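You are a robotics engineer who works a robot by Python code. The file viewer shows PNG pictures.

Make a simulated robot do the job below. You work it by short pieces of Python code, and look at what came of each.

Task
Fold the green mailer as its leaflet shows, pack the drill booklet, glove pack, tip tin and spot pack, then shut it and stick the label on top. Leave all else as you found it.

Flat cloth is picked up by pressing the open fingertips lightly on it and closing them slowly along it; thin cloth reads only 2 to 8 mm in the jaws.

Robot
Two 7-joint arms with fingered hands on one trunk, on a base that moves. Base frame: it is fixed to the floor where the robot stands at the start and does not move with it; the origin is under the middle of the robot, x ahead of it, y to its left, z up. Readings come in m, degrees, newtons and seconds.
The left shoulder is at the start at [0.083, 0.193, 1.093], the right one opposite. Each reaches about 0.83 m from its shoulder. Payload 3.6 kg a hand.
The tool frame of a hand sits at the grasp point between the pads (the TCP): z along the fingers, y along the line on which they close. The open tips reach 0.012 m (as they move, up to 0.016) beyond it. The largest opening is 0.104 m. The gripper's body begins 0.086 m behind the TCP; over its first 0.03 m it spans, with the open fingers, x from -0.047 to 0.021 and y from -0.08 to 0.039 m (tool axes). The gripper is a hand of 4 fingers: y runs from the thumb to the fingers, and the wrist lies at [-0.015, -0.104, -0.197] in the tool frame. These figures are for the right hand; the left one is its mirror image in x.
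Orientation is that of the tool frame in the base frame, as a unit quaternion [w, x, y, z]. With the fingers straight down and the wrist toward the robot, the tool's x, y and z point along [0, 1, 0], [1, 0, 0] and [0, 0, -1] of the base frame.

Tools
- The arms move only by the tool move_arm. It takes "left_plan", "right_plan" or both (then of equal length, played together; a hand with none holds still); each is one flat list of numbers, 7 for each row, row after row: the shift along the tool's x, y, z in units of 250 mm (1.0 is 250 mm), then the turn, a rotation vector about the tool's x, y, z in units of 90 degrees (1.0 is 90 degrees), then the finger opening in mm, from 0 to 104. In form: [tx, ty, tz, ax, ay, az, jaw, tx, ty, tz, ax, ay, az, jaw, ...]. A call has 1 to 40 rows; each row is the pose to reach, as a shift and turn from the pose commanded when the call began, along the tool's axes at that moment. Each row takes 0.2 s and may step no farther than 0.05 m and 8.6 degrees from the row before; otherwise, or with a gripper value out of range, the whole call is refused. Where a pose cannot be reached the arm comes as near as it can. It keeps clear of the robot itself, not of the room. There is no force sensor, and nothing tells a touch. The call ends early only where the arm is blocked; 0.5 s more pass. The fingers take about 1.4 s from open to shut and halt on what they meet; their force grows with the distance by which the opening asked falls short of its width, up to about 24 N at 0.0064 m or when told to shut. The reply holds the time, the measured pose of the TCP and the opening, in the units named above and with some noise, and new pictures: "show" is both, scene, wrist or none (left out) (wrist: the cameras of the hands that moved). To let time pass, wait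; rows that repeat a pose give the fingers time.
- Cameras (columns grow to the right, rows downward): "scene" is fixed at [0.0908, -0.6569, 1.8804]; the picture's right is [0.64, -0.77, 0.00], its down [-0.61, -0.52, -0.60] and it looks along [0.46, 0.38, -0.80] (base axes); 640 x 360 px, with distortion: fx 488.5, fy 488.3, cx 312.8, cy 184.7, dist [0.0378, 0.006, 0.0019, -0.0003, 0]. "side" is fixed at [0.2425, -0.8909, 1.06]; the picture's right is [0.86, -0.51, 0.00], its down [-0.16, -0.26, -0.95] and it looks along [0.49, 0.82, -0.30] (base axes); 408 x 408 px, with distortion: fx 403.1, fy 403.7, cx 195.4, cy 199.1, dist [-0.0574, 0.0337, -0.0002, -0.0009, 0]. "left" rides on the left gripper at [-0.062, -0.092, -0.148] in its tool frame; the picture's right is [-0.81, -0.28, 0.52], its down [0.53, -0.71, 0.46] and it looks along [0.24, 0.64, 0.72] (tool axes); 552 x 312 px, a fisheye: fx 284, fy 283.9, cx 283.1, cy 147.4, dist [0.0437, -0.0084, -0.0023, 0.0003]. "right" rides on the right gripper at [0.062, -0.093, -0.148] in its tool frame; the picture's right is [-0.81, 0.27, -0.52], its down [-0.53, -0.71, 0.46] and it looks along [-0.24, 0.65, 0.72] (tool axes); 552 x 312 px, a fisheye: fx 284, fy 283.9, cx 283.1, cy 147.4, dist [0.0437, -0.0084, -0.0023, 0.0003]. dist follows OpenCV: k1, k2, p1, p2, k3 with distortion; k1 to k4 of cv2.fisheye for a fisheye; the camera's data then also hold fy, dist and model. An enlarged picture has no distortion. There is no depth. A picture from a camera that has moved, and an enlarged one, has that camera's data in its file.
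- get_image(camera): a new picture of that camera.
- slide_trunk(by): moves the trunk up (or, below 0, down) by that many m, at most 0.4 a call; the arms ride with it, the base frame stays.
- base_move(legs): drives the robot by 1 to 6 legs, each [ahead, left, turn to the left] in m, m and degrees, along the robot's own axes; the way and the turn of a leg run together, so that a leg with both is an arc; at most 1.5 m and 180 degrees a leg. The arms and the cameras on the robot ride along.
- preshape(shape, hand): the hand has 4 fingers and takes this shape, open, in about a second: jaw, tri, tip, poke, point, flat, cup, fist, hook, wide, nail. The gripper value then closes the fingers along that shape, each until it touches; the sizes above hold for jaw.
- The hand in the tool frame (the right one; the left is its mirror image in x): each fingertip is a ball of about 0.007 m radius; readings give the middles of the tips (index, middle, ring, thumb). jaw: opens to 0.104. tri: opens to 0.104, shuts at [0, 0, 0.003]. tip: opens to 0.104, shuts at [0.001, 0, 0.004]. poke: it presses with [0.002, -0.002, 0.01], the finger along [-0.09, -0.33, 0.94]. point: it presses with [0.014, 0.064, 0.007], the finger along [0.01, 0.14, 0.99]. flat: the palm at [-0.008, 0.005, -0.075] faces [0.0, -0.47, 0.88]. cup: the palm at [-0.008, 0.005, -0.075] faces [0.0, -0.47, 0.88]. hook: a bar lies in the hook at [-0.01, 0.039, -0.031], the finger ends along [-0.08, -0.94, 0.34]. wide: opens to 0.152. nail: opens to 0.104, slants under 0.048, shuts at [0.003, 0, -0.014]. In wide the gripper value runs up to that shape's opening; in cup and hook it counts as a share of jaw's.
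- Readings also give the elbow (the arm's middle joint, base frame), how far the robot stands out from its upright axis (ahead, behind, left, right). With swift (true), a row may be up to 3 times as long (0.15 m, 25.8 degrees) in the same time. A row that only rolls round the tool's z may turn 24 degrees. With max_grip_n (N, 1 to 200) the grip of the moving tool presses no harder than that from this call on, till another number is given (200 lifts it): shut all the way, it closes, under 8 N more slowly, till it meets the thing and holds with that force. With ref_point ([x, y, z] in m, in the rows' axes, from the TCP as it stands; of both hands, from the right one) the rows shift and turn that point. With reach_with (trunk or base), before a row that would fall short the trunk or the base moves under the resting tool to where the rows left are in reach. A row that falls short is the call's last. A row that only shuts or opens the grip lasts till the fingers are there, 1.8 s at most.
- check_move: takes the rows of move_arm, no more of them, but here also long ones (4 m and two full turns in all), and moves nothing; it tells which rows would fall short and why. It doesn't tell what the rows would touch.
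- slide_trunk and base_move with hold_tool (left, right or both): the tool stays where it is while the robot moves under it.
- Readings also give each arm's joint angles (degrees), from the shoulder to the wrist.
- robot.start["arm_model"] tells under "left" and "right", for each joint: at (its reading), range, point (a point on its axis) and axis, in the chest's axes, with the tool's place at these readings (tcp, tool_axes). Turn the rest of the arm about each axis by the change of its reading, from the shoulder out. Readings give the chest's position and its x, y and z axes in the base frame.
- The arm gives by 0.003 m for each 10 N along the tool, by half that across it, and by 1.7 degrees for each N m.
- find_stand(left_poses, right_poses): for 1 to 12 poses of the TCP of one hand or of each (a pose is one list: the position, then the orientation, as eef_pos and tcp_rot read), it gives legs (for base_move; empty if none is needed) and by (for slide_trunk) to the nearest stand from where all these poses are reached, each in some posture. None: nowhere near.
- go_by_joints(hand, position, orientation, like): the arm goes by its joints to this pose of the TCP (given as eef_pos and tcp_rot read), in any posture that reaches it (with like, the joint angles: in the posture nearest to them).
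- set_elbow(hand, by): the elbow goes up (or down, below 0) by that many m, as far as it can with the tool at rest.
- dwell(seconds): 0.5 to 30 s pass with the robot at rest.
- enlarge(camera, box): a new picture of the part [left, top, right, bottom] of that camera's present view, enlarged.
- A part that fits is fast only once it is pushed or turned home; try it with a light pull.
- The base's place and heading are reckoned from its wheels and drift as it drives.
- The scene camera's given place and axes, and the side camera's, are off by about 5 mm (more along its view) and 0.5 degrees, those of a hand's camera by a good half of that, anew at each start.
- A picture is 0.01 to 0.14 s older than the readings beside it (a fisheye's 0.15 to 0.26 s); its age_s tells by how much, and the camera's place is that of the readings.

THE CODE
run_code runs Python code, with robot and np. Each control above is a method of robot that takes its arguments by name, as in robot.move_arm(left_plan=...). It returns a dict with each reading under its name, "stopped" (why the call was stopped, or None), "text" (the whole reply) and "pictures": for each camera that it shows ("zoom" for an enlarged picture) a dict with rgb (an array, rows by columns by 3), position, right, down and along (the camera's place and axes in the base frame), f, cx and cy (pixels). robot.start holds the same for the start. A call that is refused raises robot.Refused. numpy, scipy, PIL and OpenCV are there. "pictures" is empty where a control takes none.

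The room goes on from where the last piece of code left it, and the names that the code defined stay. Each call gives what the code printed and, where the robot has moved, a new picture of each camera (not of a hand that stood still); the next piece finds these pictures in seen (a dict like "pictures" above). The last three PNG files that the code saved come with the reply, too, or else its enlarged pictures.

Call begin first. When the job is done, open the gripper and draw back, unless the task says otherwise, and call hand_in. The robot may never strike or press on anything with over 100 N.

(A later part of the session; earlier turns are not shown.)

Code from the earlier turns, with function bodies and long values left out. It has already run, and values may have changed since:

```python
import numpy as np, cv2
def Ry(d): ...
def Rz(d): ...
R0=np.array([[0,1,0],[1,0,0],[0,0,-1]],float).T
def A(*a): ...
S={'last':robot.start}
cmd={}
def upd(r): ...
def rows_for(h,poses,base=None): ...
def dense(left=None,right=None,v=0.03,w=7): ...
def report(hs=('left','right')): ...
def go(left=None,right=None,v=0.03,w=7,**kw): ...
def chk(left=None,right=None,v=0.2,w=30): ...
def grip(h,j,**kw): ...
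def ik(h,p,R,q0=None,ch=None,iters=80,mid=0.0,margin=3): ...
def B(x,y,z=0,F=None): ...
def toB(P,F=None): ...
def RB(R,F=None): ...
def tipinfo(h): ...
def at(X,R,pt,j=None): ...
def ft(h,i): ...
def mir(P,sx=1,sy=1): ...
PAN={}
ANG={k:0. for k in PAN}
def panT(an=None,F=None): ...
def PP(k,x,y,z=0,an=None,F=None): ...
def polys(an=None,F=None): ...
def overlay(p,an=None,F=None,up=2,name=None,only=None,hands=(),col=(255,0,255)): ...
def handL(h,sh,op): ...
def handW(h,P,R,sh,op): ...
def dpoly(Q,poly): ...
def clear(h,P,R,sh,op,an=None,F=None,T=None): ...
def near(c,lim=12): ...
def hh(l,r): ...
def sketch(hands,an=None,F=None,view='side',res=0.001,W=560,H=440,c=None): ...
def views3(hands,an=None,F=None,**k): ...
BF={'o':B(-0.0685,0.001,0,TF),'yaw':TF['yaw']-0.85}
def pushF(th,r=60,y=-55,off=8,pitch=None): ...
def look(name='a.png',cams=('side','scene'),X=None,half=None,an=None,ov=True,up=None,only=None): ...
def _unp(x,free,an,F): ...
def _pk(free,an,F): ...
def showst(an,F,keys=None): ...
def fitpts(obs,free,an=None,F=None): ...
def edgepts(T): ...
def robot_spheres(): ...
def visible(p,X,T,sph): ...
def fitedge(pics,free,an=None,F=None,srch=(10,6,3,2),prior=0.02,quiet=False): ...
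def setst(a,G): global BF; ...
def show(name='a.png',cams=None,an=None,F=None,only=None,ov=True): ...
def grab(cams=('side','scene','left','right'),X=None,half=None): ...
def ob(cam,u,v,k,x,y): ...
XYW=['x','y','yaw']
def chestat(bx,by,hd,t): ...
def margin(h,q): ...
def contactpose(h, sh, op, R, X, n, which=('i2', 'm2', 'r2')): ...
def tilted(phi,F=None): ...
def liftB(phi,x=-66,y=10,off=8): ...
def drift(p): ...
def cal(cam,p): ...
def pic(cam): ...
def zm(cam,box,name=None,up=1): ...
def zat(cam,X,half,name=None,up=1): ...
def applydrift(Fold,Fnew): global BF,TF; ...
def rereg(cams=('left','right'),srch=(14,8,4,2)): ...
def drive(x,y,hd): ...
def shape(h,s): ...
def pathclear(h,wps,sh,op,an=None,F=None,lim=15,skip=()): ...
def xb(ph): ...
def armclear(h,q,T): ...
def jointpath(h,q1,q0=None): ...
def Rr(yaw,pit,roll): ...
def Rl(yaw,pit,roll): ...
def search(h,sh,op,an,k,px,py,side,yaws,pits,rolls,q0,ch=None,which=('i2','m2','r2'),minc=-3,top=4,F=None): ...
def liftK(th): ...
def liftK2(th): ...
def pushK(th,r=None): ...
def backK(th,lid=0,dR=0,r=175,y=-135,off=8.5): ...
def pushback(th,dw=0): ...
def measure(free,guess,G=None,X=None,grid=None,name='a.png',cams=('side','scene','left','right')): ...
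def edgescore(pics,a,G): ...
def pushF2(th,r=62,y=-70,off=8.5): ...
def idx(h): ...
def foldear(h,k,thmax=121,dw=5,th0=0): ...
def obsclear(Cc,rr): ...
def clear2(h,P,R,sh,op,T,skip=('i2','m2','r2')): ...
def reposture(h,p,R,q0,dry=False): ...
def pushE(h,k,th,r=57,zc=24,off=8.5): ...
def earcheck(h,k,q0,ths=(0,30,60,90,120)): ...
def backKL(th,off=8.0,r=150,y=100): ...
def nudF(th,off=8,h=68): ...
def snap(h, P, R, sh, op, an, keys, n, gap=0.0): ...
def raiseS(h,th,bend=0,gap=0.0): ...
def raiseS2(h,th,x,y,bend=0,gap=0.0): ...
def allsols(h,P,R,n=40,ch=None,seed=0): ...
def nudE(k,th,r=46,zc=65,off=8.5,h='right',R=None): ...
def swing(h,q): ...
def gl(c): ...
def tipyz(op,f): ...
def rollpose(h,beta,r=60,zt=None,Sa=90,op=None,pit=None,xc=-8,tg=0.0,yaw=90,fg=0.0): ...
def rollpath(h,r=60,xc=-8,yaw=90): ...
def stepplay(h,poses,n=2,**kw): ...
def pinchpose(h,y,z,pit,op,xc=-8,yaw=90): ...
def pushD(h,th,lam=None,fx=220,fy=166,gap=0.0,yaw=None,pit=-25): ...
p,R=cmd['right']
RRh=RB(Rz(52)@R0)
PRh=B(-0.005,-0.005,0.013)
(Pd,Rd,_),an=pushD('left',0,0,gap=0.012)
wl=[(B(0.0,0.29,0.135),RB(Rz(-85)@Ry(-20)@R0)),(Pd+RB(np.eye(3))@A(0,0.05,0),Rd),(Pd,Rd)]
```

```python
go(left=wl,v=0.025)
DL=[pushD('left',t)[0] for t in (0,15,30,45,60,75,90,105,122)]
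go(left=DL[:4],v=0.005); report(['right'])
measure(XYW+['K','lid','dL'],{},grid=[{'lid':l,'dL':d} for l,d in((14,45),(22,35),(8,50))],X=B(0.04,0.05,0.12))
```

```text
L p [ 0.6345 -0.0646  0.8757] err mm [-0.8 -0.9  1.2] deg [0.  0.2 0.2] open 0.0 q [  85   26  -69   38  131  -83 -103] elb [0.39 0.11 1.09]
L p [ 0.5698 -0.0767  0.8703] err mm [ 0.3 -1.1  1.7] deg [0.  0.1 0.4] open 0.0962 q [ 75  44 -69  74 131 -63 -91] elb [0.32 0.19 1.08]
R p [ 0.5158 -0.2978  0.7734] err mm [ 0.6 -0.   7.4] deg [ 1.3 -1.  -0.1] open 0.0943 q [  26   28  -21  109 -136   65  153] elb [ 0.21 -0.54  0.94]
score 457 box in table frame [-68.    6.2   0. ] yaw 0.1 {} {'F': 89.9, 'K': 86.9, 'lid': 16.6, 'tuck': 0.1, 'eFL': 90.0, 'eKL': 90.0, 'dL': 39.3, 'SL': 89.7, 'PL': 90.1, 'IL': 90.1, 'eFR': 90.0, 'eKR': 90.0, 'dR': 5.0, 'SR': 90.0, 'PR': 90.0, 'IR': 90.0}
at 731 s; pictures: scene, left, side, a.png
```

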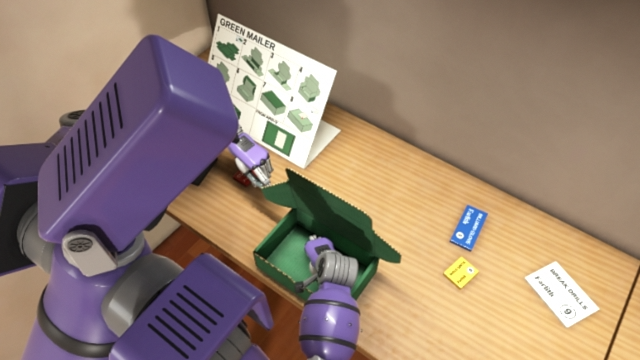

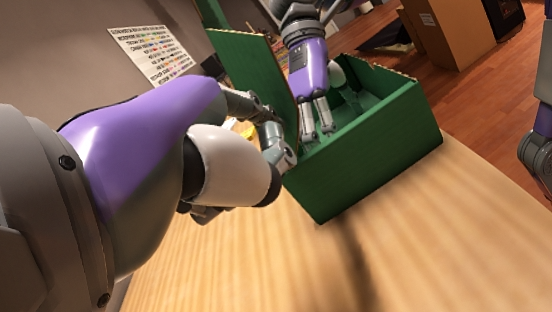

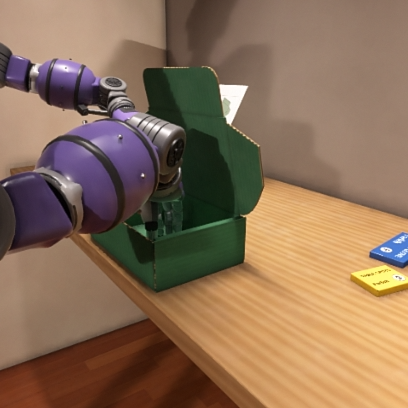

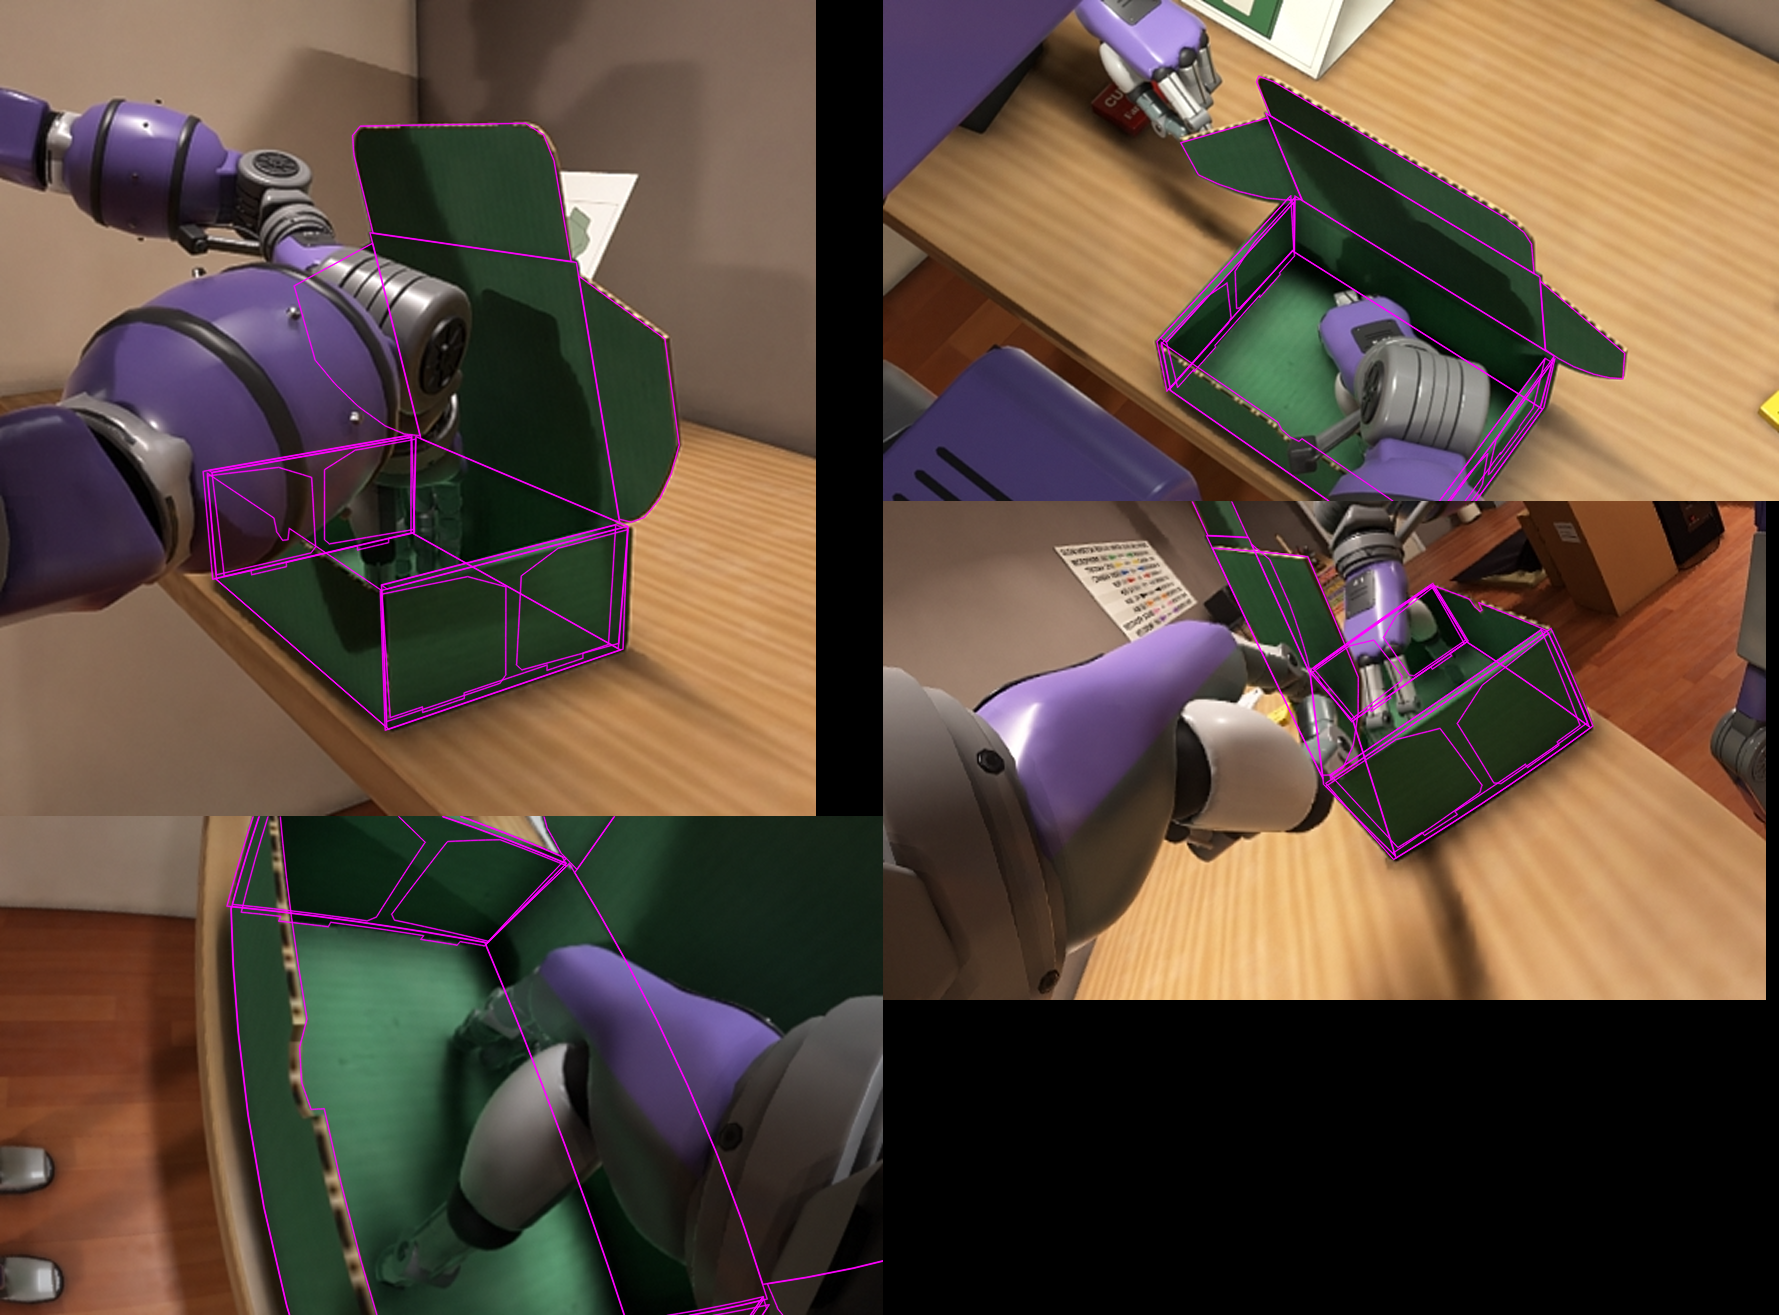

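```python
DL=[pushD('left',t)[0] for t in (60,75,90,105,120)]
go(left=DL,v=0.005); report(['right'])
measure(XYW+['K','lid','dL'],{},grid=[{'lid':l,'dL':d} for l,d in((2,118),(8,116),(-4,118))],X=B(0.04,0.05,0.12),name='b.png')
upd(robot.dwell(seconds=5))
lam=ANG['K']+ANG['lid']-89
go(left=[pushD('left',t,lam*f)[0] for t,f in ((105,1),(90,0.7),(80,0.5))]+[pushD('left',80,0,gap=0.03)[0]],v=0.01)
measure(XYW+['K','lid','dL'],{},grid=[{'dL':d} for d in(82,90,98)],X=B(0.04,0.05,0.12))
```

```text
L p [ 0.5428 -0.1366  0.8786] err mm [-2.3 -1.8  1.6] deg [-0.2 -0.2 -0.1] open 0.0962 q [ 74  53 -78 103 116 -25 -61] elb [0.29 0.23 1.09]
R p [ 0.5158 -0.2979  0.7732] err mm [ 0.6 -0.1  7.2] deg [ 1.  -0.9 -0.1] open 0.0942 q [  26   28  -22  109 -136   65  153] elb [ 0.21 -0.53  0.94]
score 469 box in table frame [-68.    6.6   0. ] yaw 0.2 {} {'F': 89.9, 'K': 86.7, 'lid': 5.7, 'tuck': 0.1, 'eFL': 90.0, 'eKL': 90.0, 'dL': 124.4, 'SL': 89.7, 'PL': 90.1, 'IL': 90.1, 'eFR': 90.0, 'eKR': 90.0, 'dR': 5.0, 'SR': 90.0, 'PR': 90.0, 'IR': 90.0}
L p [ 0.5579 -0.0692  0.8777] err mm [ 0.2 -0.2  2. ] deg [ 0.1 -0.2  0.2] open 0.0962 q [ 71  51 -67  85 130 -53 -85] elb [0.29 0.22 1.08]
score 477 box in table frame [-68.    6.2   0. ] yaw 0.2 {} {'F': 89.9, 'K': 87.8, 'lid': 2.8, 'tuck': 0.1, 'eFL': 90.0, 'eKL': 90.0, 'dL': 97.4, 'SL': 89.7, 'PL': 90.1, 'IL': 90.1, 'eFR': 90.0, 'eKR': 90.0, 'dR': 5.0, 'SR': 90.0, 'PR': 90.0, 'IR': 90.0}
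at 746 s; pictures: scene, left, side, b.png, a.png
```

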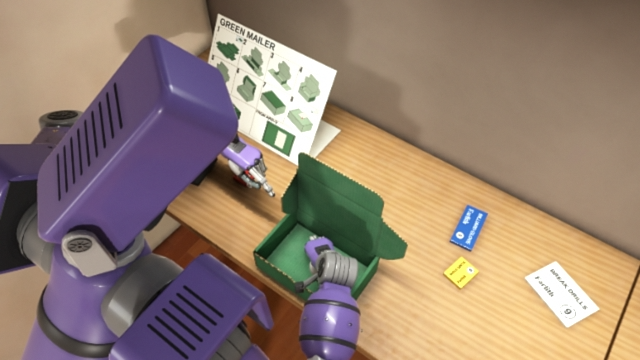

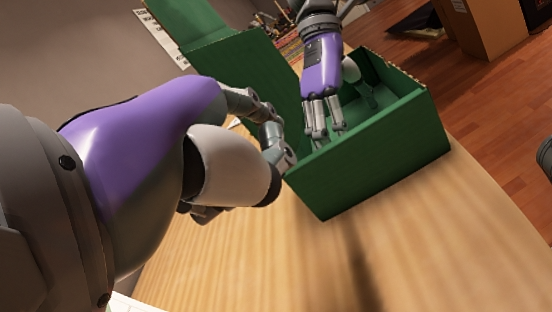

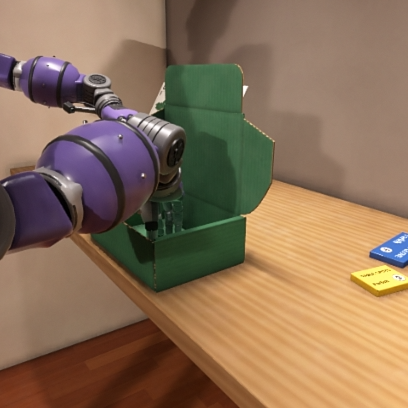

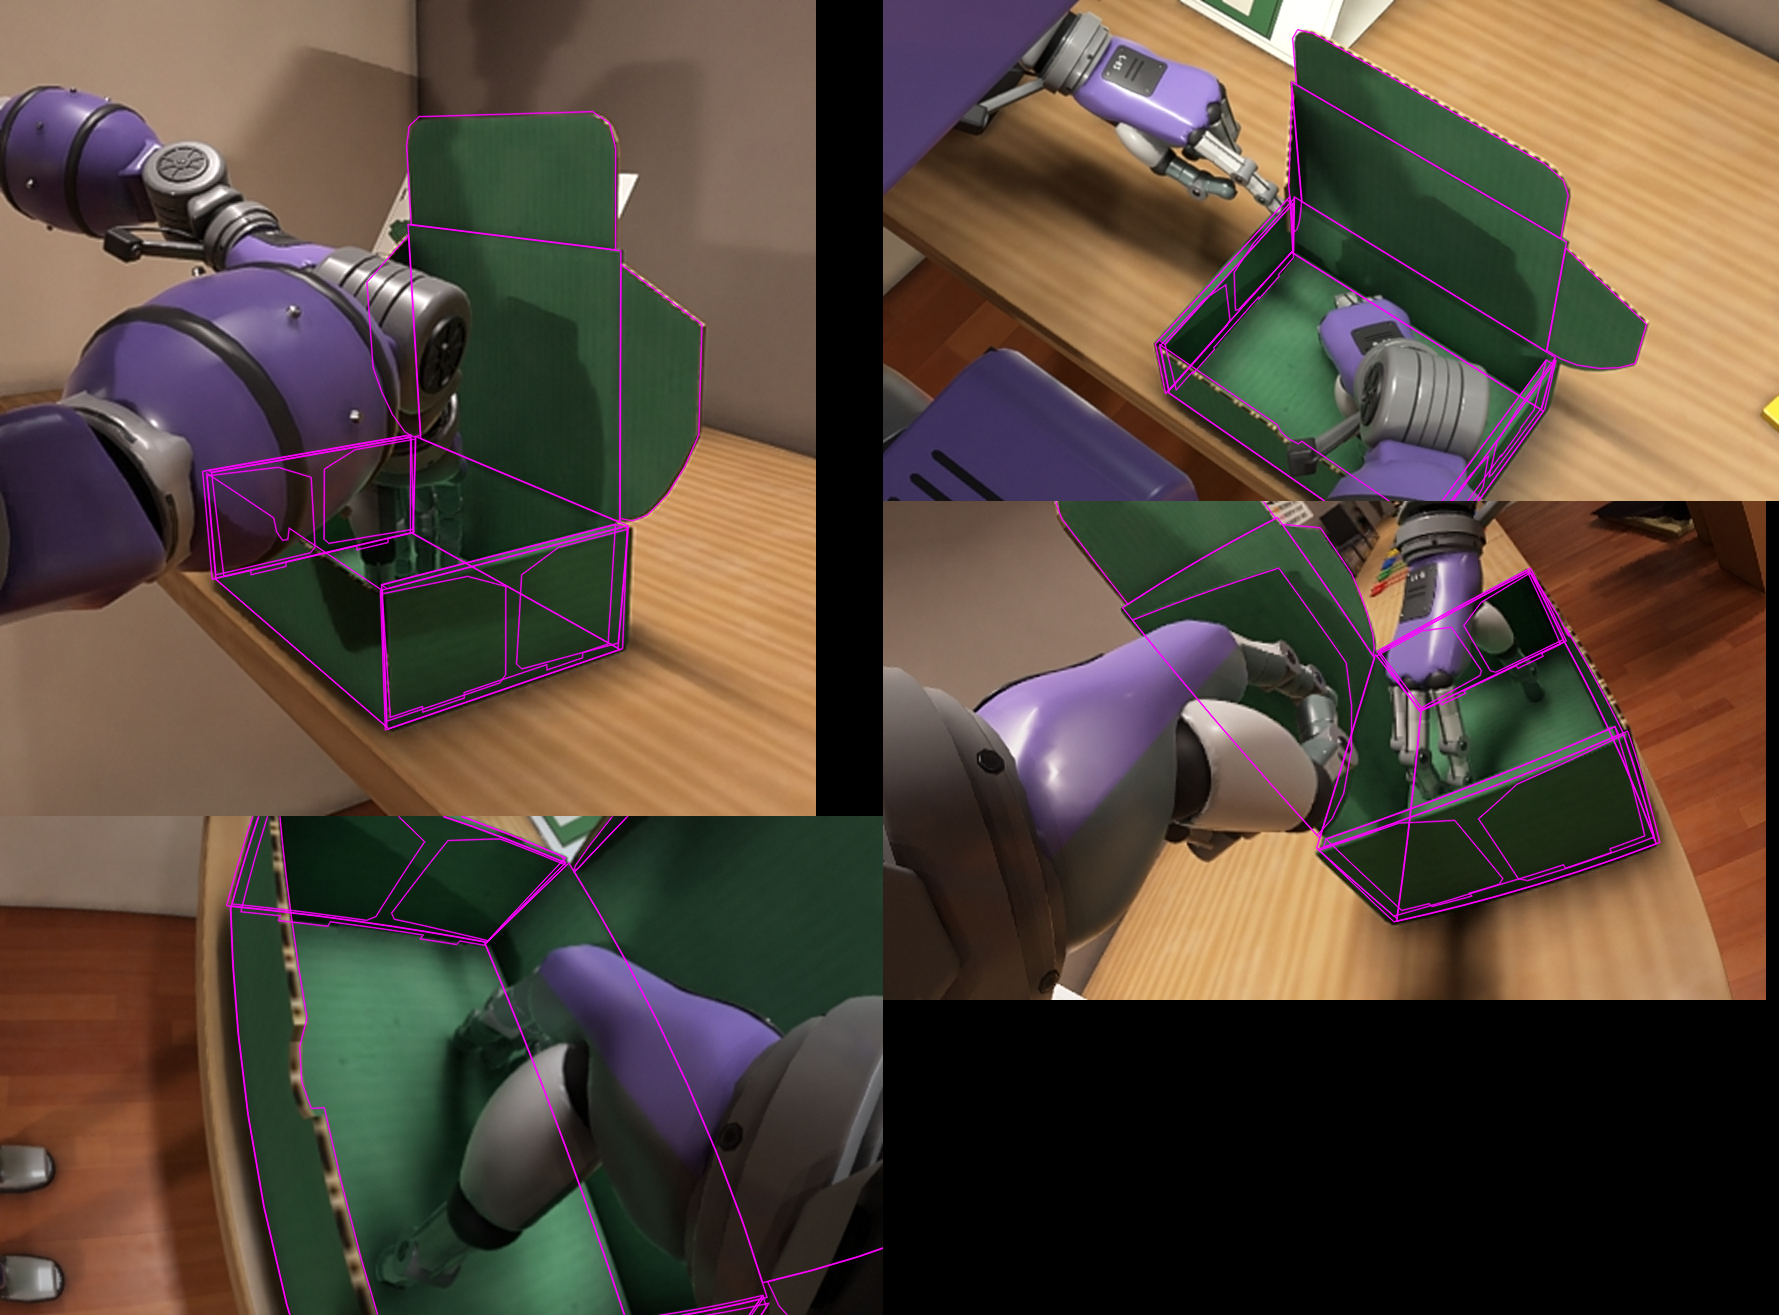

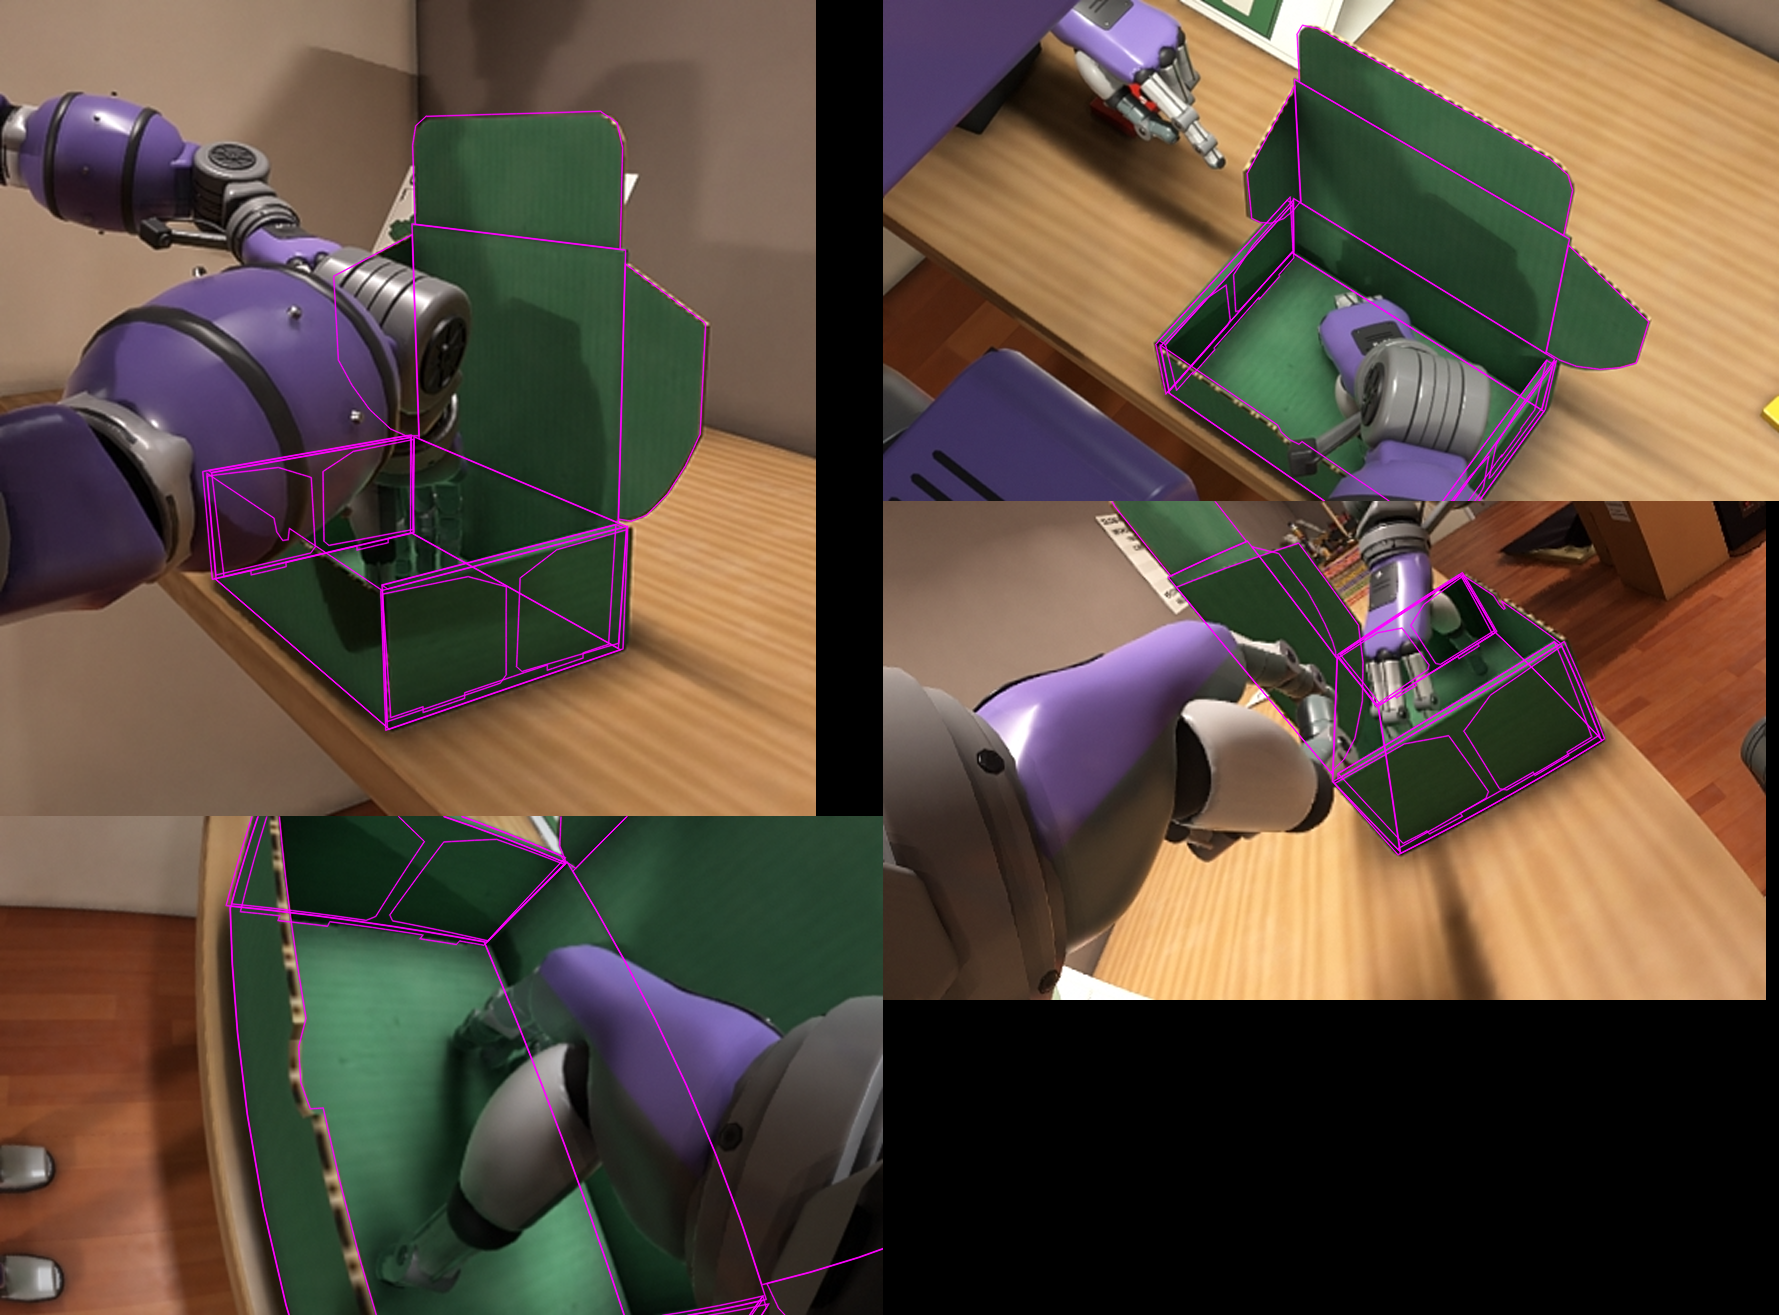

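```python
print(PAN['tuck'])
Rnd=RB(Rz(-12)@Ry(-35)@R0)
def nudD(h,th,off=8.5,fx=250,fy=173,R=None):
    s=1 if h=='left' else -1; k='dL' if s>0 else 'dR'
    R=RB(Rz(-s*12)@Ry(-35)@R0) if R is None else R
    return at(PP(k,fx,s*fy,off,{k:th}),R,idx(h))
pa=nudD('left',97,16); ex=Rz(BF['yaw'])[:,0]
wl=[(cmd['left'][0]-0.07*ex+A(0,0,0.02),RB(Rz(-60)@Ry(-30)@R0)),(pa[0]-0.04*ex,pa[1]),pa]
pathclear('left',wl,'point',0); print(near(clear('left',*nudD('left',87)[:2],'point',0,{'dL':87}),20)); print([hh((p,R,'point',0),(*cmd['right'],'jaw',104)) for p,R in [x[:2] for x in wl]])
chk(left=wl)
def tuckpinch(h,th,lam,lead=0,r=55,y=55,op=0):
    an={'tuck':th,'lid':lam+90-ANG['K']}; R=RB(Ry(-(th+lam+lead))@R0)
    return (PP('tuck',318+r,y,0,an)-R@A(0,0,0.003),R,op),an
for th,lam,lead in((0,0.6,0),(10,2,12),(25,0,15),(40,-3,13),(55,-7,10),(70,-10,6),(82,-12,2)):
    (P,R,op),an=tuckpinch('left',th,lam,lead); an['dL']=88; q,e=ik('left',P,R,mid=0.3)
    print(th,np.round(toB(P)*1000),near(clear('left',P,R,'jaw',0,an),15),hh((P,R,'jaw',0),(*cmd['right'],'jaw',104)),np.round(q),round(e,4))
```

```text
('lid', (318.5, 0), (1, 0), [(318.5, -110), (372, -110), (385, -105), (391, -91), (391, 91), (385, 105), (372, 110), (318.5, 110)])
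left min clearance (0.9, 'dL', 'i1') at 16 of 17
dL:-3(i1)
[(146, 'i2', 'palm'), (90, 'i2', 'palm'), (91, 'i2', 'palm')]
every row is in reach
left fingertips at the last pose, as now bent (base frame): [[0.539, -0.2, 0.932], [0.453, -0.164, 0.939], [0.45, -0.148, 0.943], [0.497, -0.197, 0.935]]
0 [ 81.  55. 297.] tuck:-3(r2) (167, 't2', 'wrist') [121.  16. -93. 105.  60. -87.  91.] 0.0
10 [ 65.  55. 295.] tuck:-4(r2) (148, 'cam', 'wrist') [  57.   -5.  -48.  122.  -24. -105.   37.] 0.0
25 [ 59.  55. 291.] tuck:-4(r2) (111, 'cam', 'wrist') [  47.   -0.  -55.  126.  139.   89. -138.] 0.0
40 [ 57.  55. 284.] tuck:-4(r2) (86, 'cam', 'wrist') [  43.    5.  -59.  124.  128.   80. -130.] 0.0
55 [ 60.  55. 276.] tuck:-3(r2) (63, 'cam', 'wrist') [  40.    7.  -61.  120.  117.   71. -121.] 0.0
70 [ 61.  55. 265.] tuck:-3(r2) (32, 'cam', 'cam') [  36.    8.  -61.  115.  104.   64. -110.] 0.0
82 [ 63.  55. 255.] tuck:-3(r2) (7, 'cam', 'cam') [  34.    8.  -59.  109.   92.   60. -100.] 0.0
at 748 s; pictures: scene, side
```

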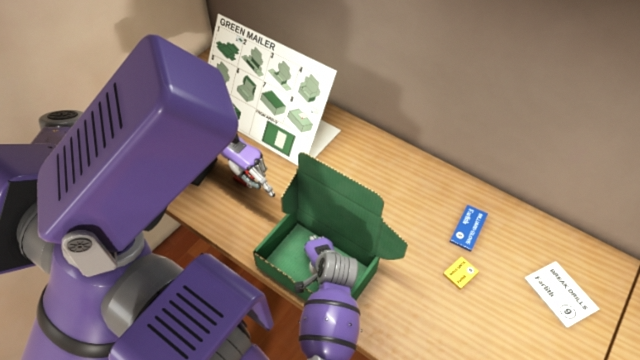

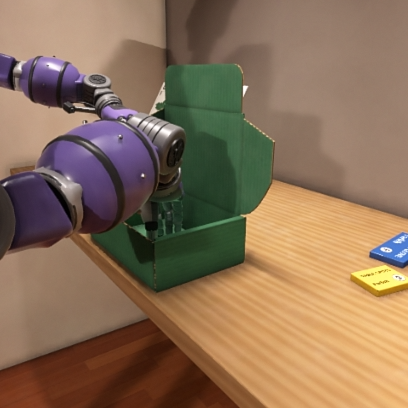

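```python
Rnd=RB(Rz(6)@Ry(-35)@R0)
pa=nudD('left',97,17,R=Rnd)
wl=[(cmd['left'][0]-0.07*ex+A(0,0,0.02),RB(Rz(-55)@Ry(-30)@R0)),(pa[0]-0.04*ex,pa[1]),pa]
pathclear('left',wl,'point',0); print(near(clear('left',*nudD('left',87,R=Rnd)[:2],'point',0,{'dL':87}),20)); print([hh((p,R,'point',0),(*cmd['right'],'jaw',104)) for p,R in [x[:2] for x in wl]])
go(left=wl,v=0.02)
go(left=[nudD('left',97,R=Rnd),nudD('left',86,R=Rnd)],v=0.003)
pb=nudD('left',88,15,R=Rnd)
go(left=[pb,(pb[0]-0.05*ex,Rnd),(pb[0]-0.05*ex+A(0,0.01,0.06),Rnd)],v=0.02)
RRh=RB(Rz(63)@R0); PRh=B(-0.022,-0.030,0.013); print(near(clear('right',PRh,RRh,'jaw',90),30))
go(right=[(cmd['right'][0]+A(0,0,0.025),None)],v=0.01,quiet=True); grip('right',90,quiet=True)
go(right=[(PRh+A(0,0,0.016),RRh)],v=0.015,quiet=True); print(armclear('right',S['last']['right_joint angles'],panT()))
go(right=[(PRh+A(0,0,-0.008),RRh)],v=0.008)
measure(XYW+['K','lid','dL','tuck'],{'dL':88},X=B(0.04,0.02,0.14))
```

```text
left min clearance (6.4, 'dL', 'i1') at 19 of 20
dL:0(i2)
[(148, 'i2', 'palm'), (84, 'cam', 'cam'), (54, 'cam', 'cam')]
L p [ 0.4875 -0.1936  0.8955] err mm [0.7 1.6 0.6] deg [-0.1  0.2  0.1] open 0.0962 q [ 54  20 -89 124 138 106 -98] elb [0.29 0.07 0.96]
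L p [ 0.4825 -0.1751  0.8956] err mm [0.1 0.7 0.8] deg [-0.2  0.1  0.1] open 0.0962 q [  43   23  -80  127  132   98 -104] elb [0.24 0.08 0.95]
L p [ 0.4317 -0.1776  0.9557] err mm [-1.4  0.3  0.9] deg [-0.1  0.1  0.1] open 0.0962 q [  28   16  -73  140  119   97 -124] elb [0.17 0.05 0.92]
base:-0(m2) F:27(t2) table:2(m2)
(92, 'SR')
R p [ 0.5034 -0.3226  0.7744] err mm [3.1 1.  8.4] deg [ 0.7 -0.6 -0.1] open 0.0885 q [  27   34  -22  107 -124   66  140] elb [ 0.22 -0.56  0.96]
score 424 box in table frame [-68.2   6.1   0. ] yaw 0.0 {} {'F': 89.9, 'K': 87.7, 'lid': 3.6, 'tuck': -0.3, 'eFL': 90.0, 'eKL': 90.0, 'dL': 87.0, 'SL': 89.7, 'PL': 90.1, 'IL': 90.1, 'eFR': 90.0, 'eKR': 90.0, 'dR': 5.0, 'SR': 90.0, 'PR': 90.0, 'IR': 90.0}
at 762 s; pictures: scene, right, left, side, a.png
```

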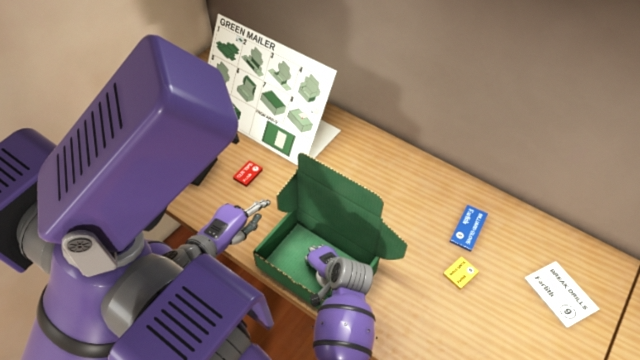

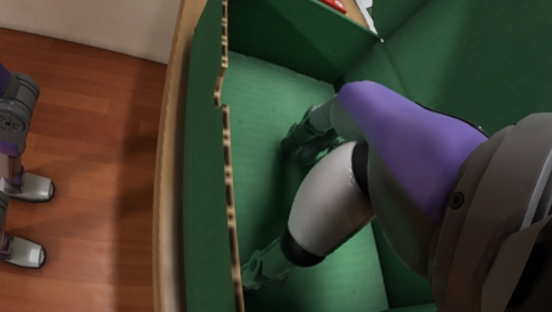

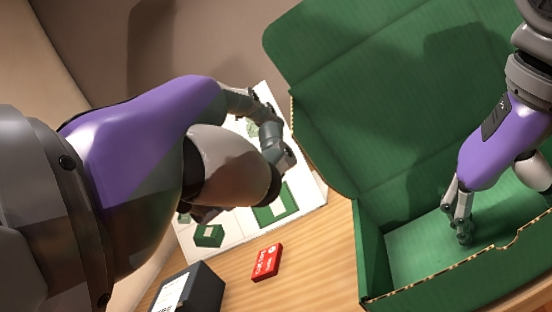

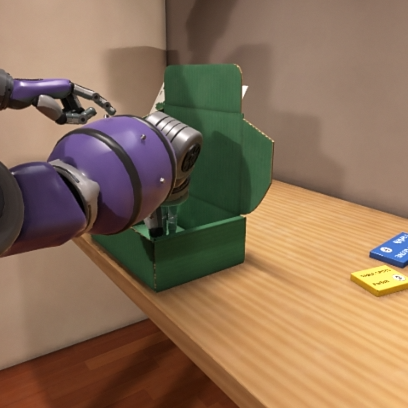

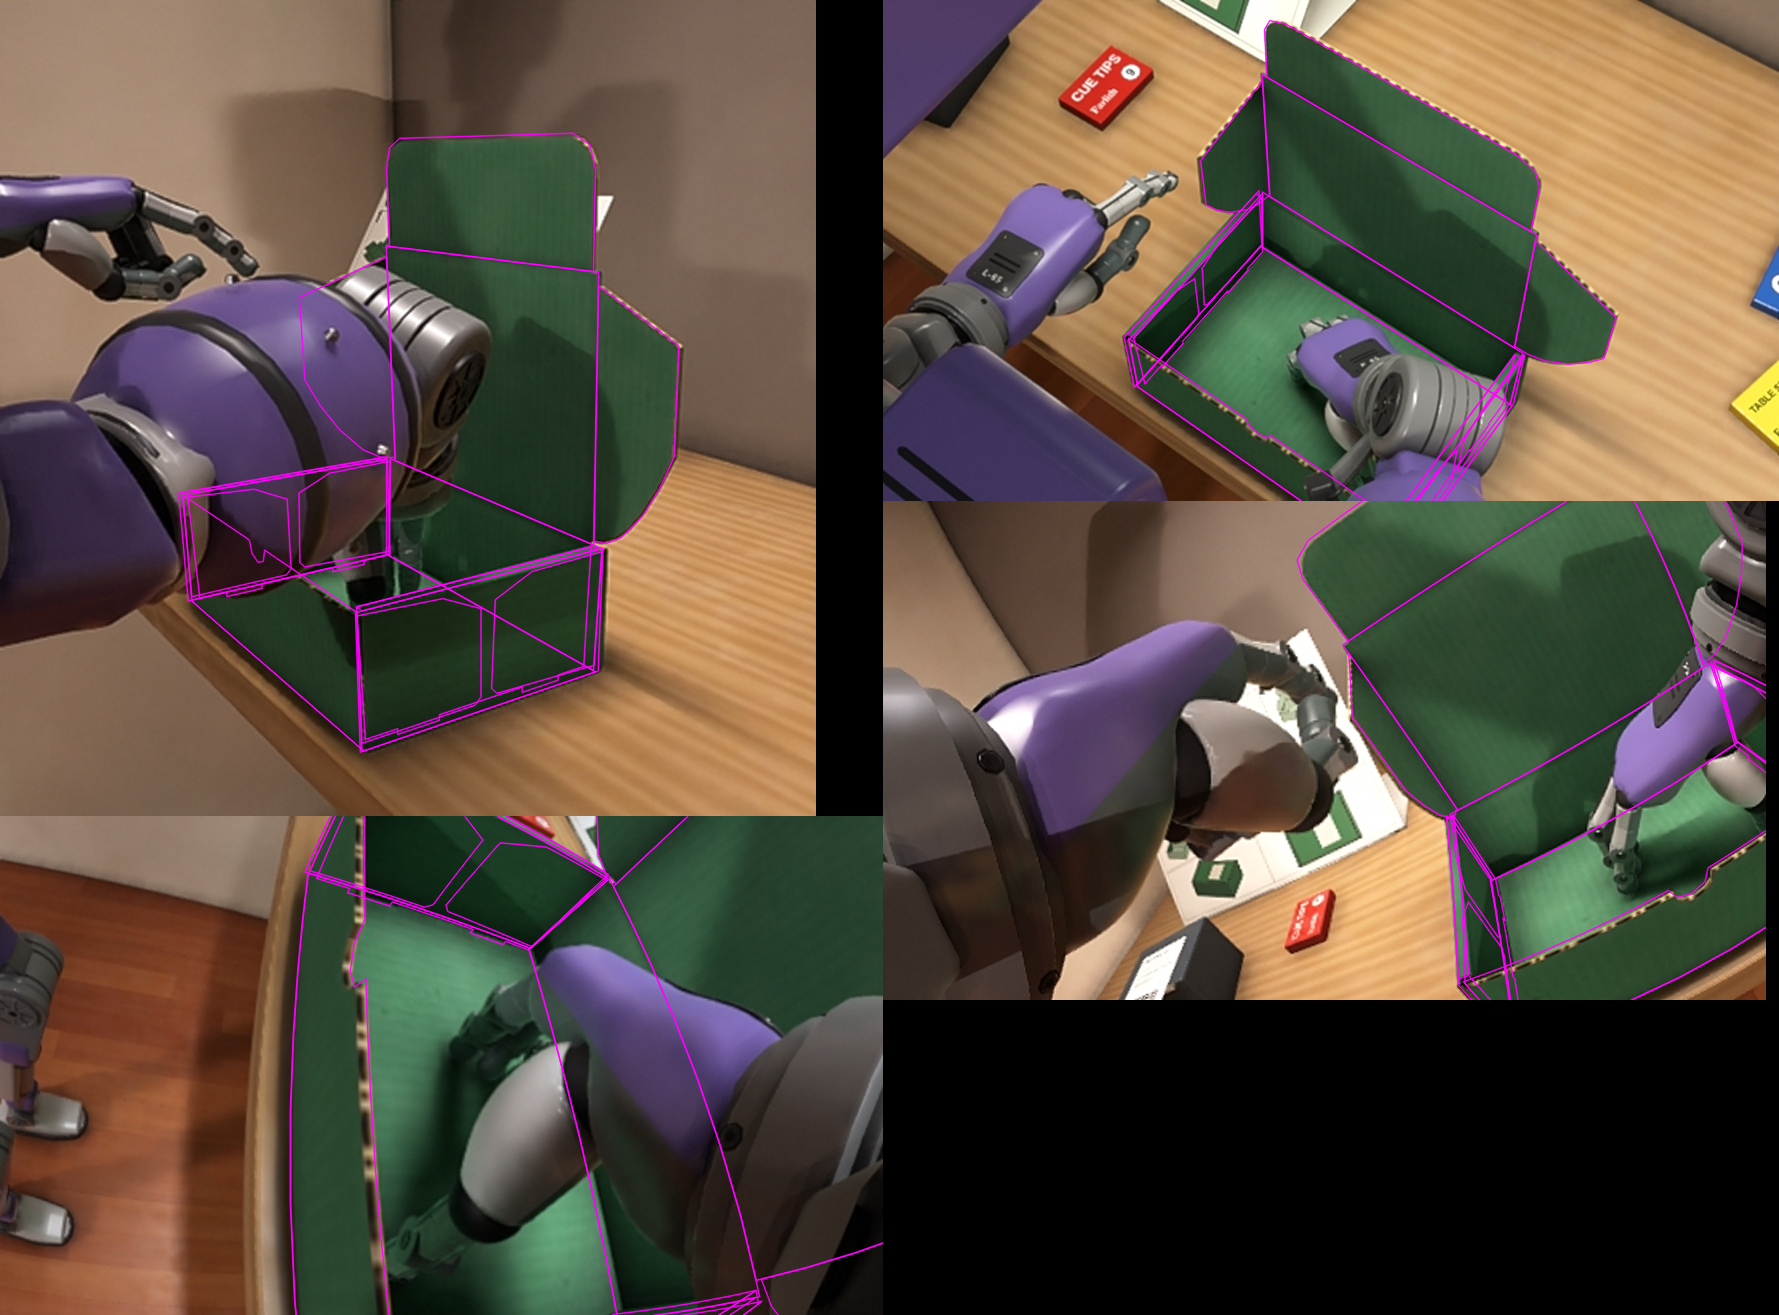

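```python
shape('left','jaw'); grip('left',45,quiet=True)
lam0=ANG['K']+ANG['lid']-90
TP=[tuckpinch('left',th,lam,lead,y=60)[0] for th,lam,lead in((0,lam0,8),(6,lam0+2,16),(15,lam0+2,17),(27,0,16),(40,-3,13),(55,-7,10),(70,-10,6),(82,-12,2))]
Pt,Rt,_=TP[0]
wl=[(B(-0.02,0.10,0.30),RB(Ry(-35)@R0)),(B(0.04,0.06,0.345),RB(Ry(-15)@R0)),(Pt+A(0,0,0.042),Rt),(Pt,Rt)]
pathclear('left',wl,'jaw',45); chk(left=wl+[x[:2] for x in TP])
print(hh((*TP[-1][:2],'jaw',0),(*cmd['right'],'jaw',90)))
for P,R in (wl[2],TP[3][:2],TP[-1][:2]):
    print([ (np.round(q).astype(int).tolist(),int(margin('left',q))) for q in allsols('left',P,R,14)])
```

```text
left min clearance (20.7, 'tuck', 'm2') at 20 of 21
left hand would fall short: row 2, 3 (row 2: the arm would meet the robot's body; short by 0.01 m and 2.0 degrees; another posture of the arm reaches the last pose; with reach_with the robot looks for a place from which the rows are in reach)
left fingertips at the last pose, as now bent (base frame): [[0.591, -0.234, 1.043], [0.59, -0.217, 1.044], [0.586, -0.201, 1.047], [0.572, -0.229, 0.989]]
(48, 'cam', 'cam')
[([133, 17, -100, 112, -120, 84, -81], 30), ([126, 18, -92, 112, 56, -91, 95], 24)]
[([140, -6, -131, 127, -149, 102, -33], 13), ([46, 2, -56, 127, 137, 86, -137], 17), ([80, 15, -83, 127, -22, -108, 76], 7), ([44, 1, -55, 127, -44, -85, 42], 17)]
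[([23, 1, -48, 111, -97, -45, 81], 24), ([17, -5, -41, 111, 75, 36, -96], 18)]
at 766 s; pictures: scene, left, side
```

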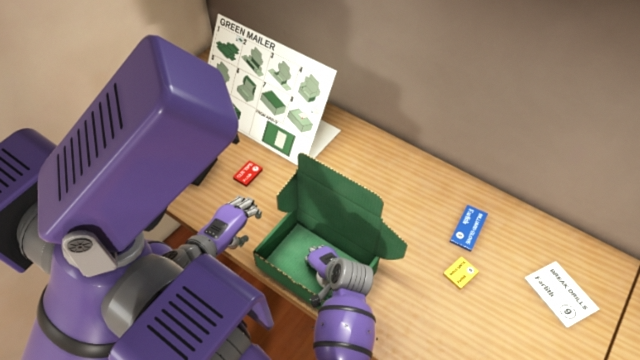

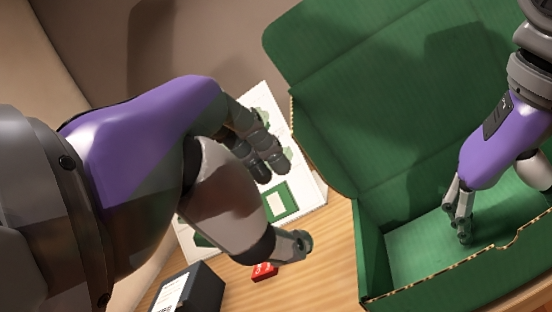

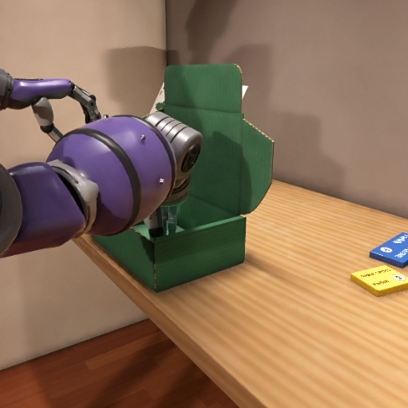

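```python
def chk2(**k):
    D=dense(v=0.06,w=15,**k); n=len(next(iter(D.values()))); ii=np.unique(np.round(np.linspace(0,n-1,min(n,40))).astype(int))
    r=robot.check_move(**{h+'_plan':rows_for(h,[D[h][i] for i in ii]) for h in D}); t=r['text'].split('\n')[0]; return t[:230]+' /%d'%len(ii)
for yy in (60,70):
  for p0_ in (15,25,32):
    TP=[tuckpinch('left',th,lam,lead,y=yy)[0] for th,lam,lead in((0,lam0,p0_),(15,lam0+2,max(17,p0_-10)),(27,0,16),(40,-3,13),(55,-7,10),(70,-10,6),(82,-12,2))]
    Pt,Rt,_=TP[0]
    wl=[(B(0.0,0.10,0.27),RB(Ry(-45)@R0)),(B(0.035,yy/1000+0.01,0.315),RB(Ry(-40)@R0)),(Pt+A(-0.005,0,0.02),RB(Ry(-max(p0_,30))@R0)),(Pt,Rt)]
    cs=pathclear('left',wl,'jaw',45); print(yy,p0_,chk2(left=wl+[x[:2] for x in TP]))
```

```text
left min clearance (10.8, 'tuck', 'm2') at 14 of 19
60 15 every row is in reach /14
left min clearance (10.5, 'tuck', 'm2') at 14 of 18
60 25 every row is in reach /13
left min clearance (10.8, 'tuck', 'm2') at 14 of 18
60 32 every row is in reach /13
left min clearance (10.8, 'tuck', 'm2') at 14 of 19
70 15 every row is in reach /14
left min clearance (10.5, 'tuck', 'm2') at 14 of 18
70 25 every row is in reach /13
left min clearance (10.8, 'tuck', 'm2') at 14 of 18
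70 32 every row is in reach /13
at 766 s; pictures: scene, side
```

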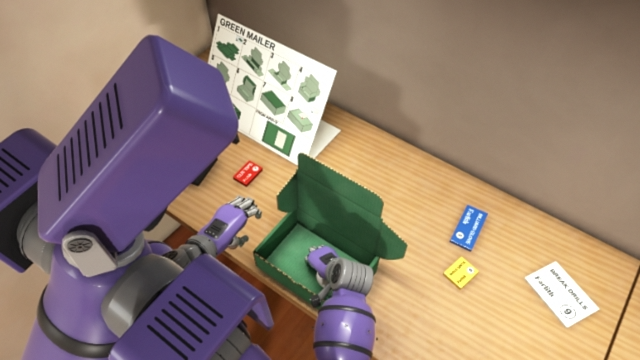

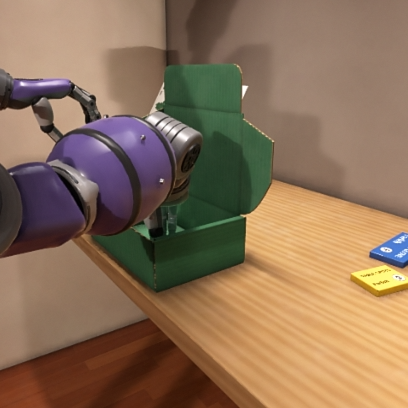

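```python
yy=62;p0_=17
TP=[tuckpinch('left',th,lam,lead,y=yy)[0] for th,lam,lead in((0,lam0,p0_),(8,lam0+2,18),(16,lam0+2,18),(27,0,16),(40,-3,13),(55,-7,10),(70,-10,6),(82,-12,2))]
Pt,Rt,_=TP[0]
wl=[(B(0.0,0.10,0.272),RB(Ry(-45)@R0)),(B(0.035,yy/1000+0.01,0.318),RB(Ry(-40)@R0)),(Pt+A(-0.005,0,0.022),RB(Ry(-30)@R0)),(Pt,Rt)]
go(left=wl,v=0.015); print(armclear('left',S['last']['left_joint angles'],panT()))
measure(XYW+['K','lid','dL','tuck'],{},X=B(0.04,0.02,0.19))
```

```text
L p [ 0.5921 -0.2261  1.0569] err mm [-1.6 -1.1 -0.5] deg [0.  0.2 0.3] open 0.0455 q [  62   -5  -44  118  164  109 -142] elb [ 0.35 -0.05  1.  ]
(130, 'dL')
score 354 box in table frame [-67.9   6.1   0. ] yaw 0.0 {} {'F': 89.9, 'K': 86.9, 'lid': 5.1, 'tuck': -1.4, 'eFL': 90.0, 'eKL': 90.0, 'dL': 86.4, 'SL': 89.7, 'PL': 90.1, 'IL': 90.1, 'eFR': 90.0, 'eKR': 90.0, 'dR': 5.0, 'SR': 90.0, 'PR': 90.0, 'IR': 90.0}
at 770 s; pictures: scene, left, side, a.png
```

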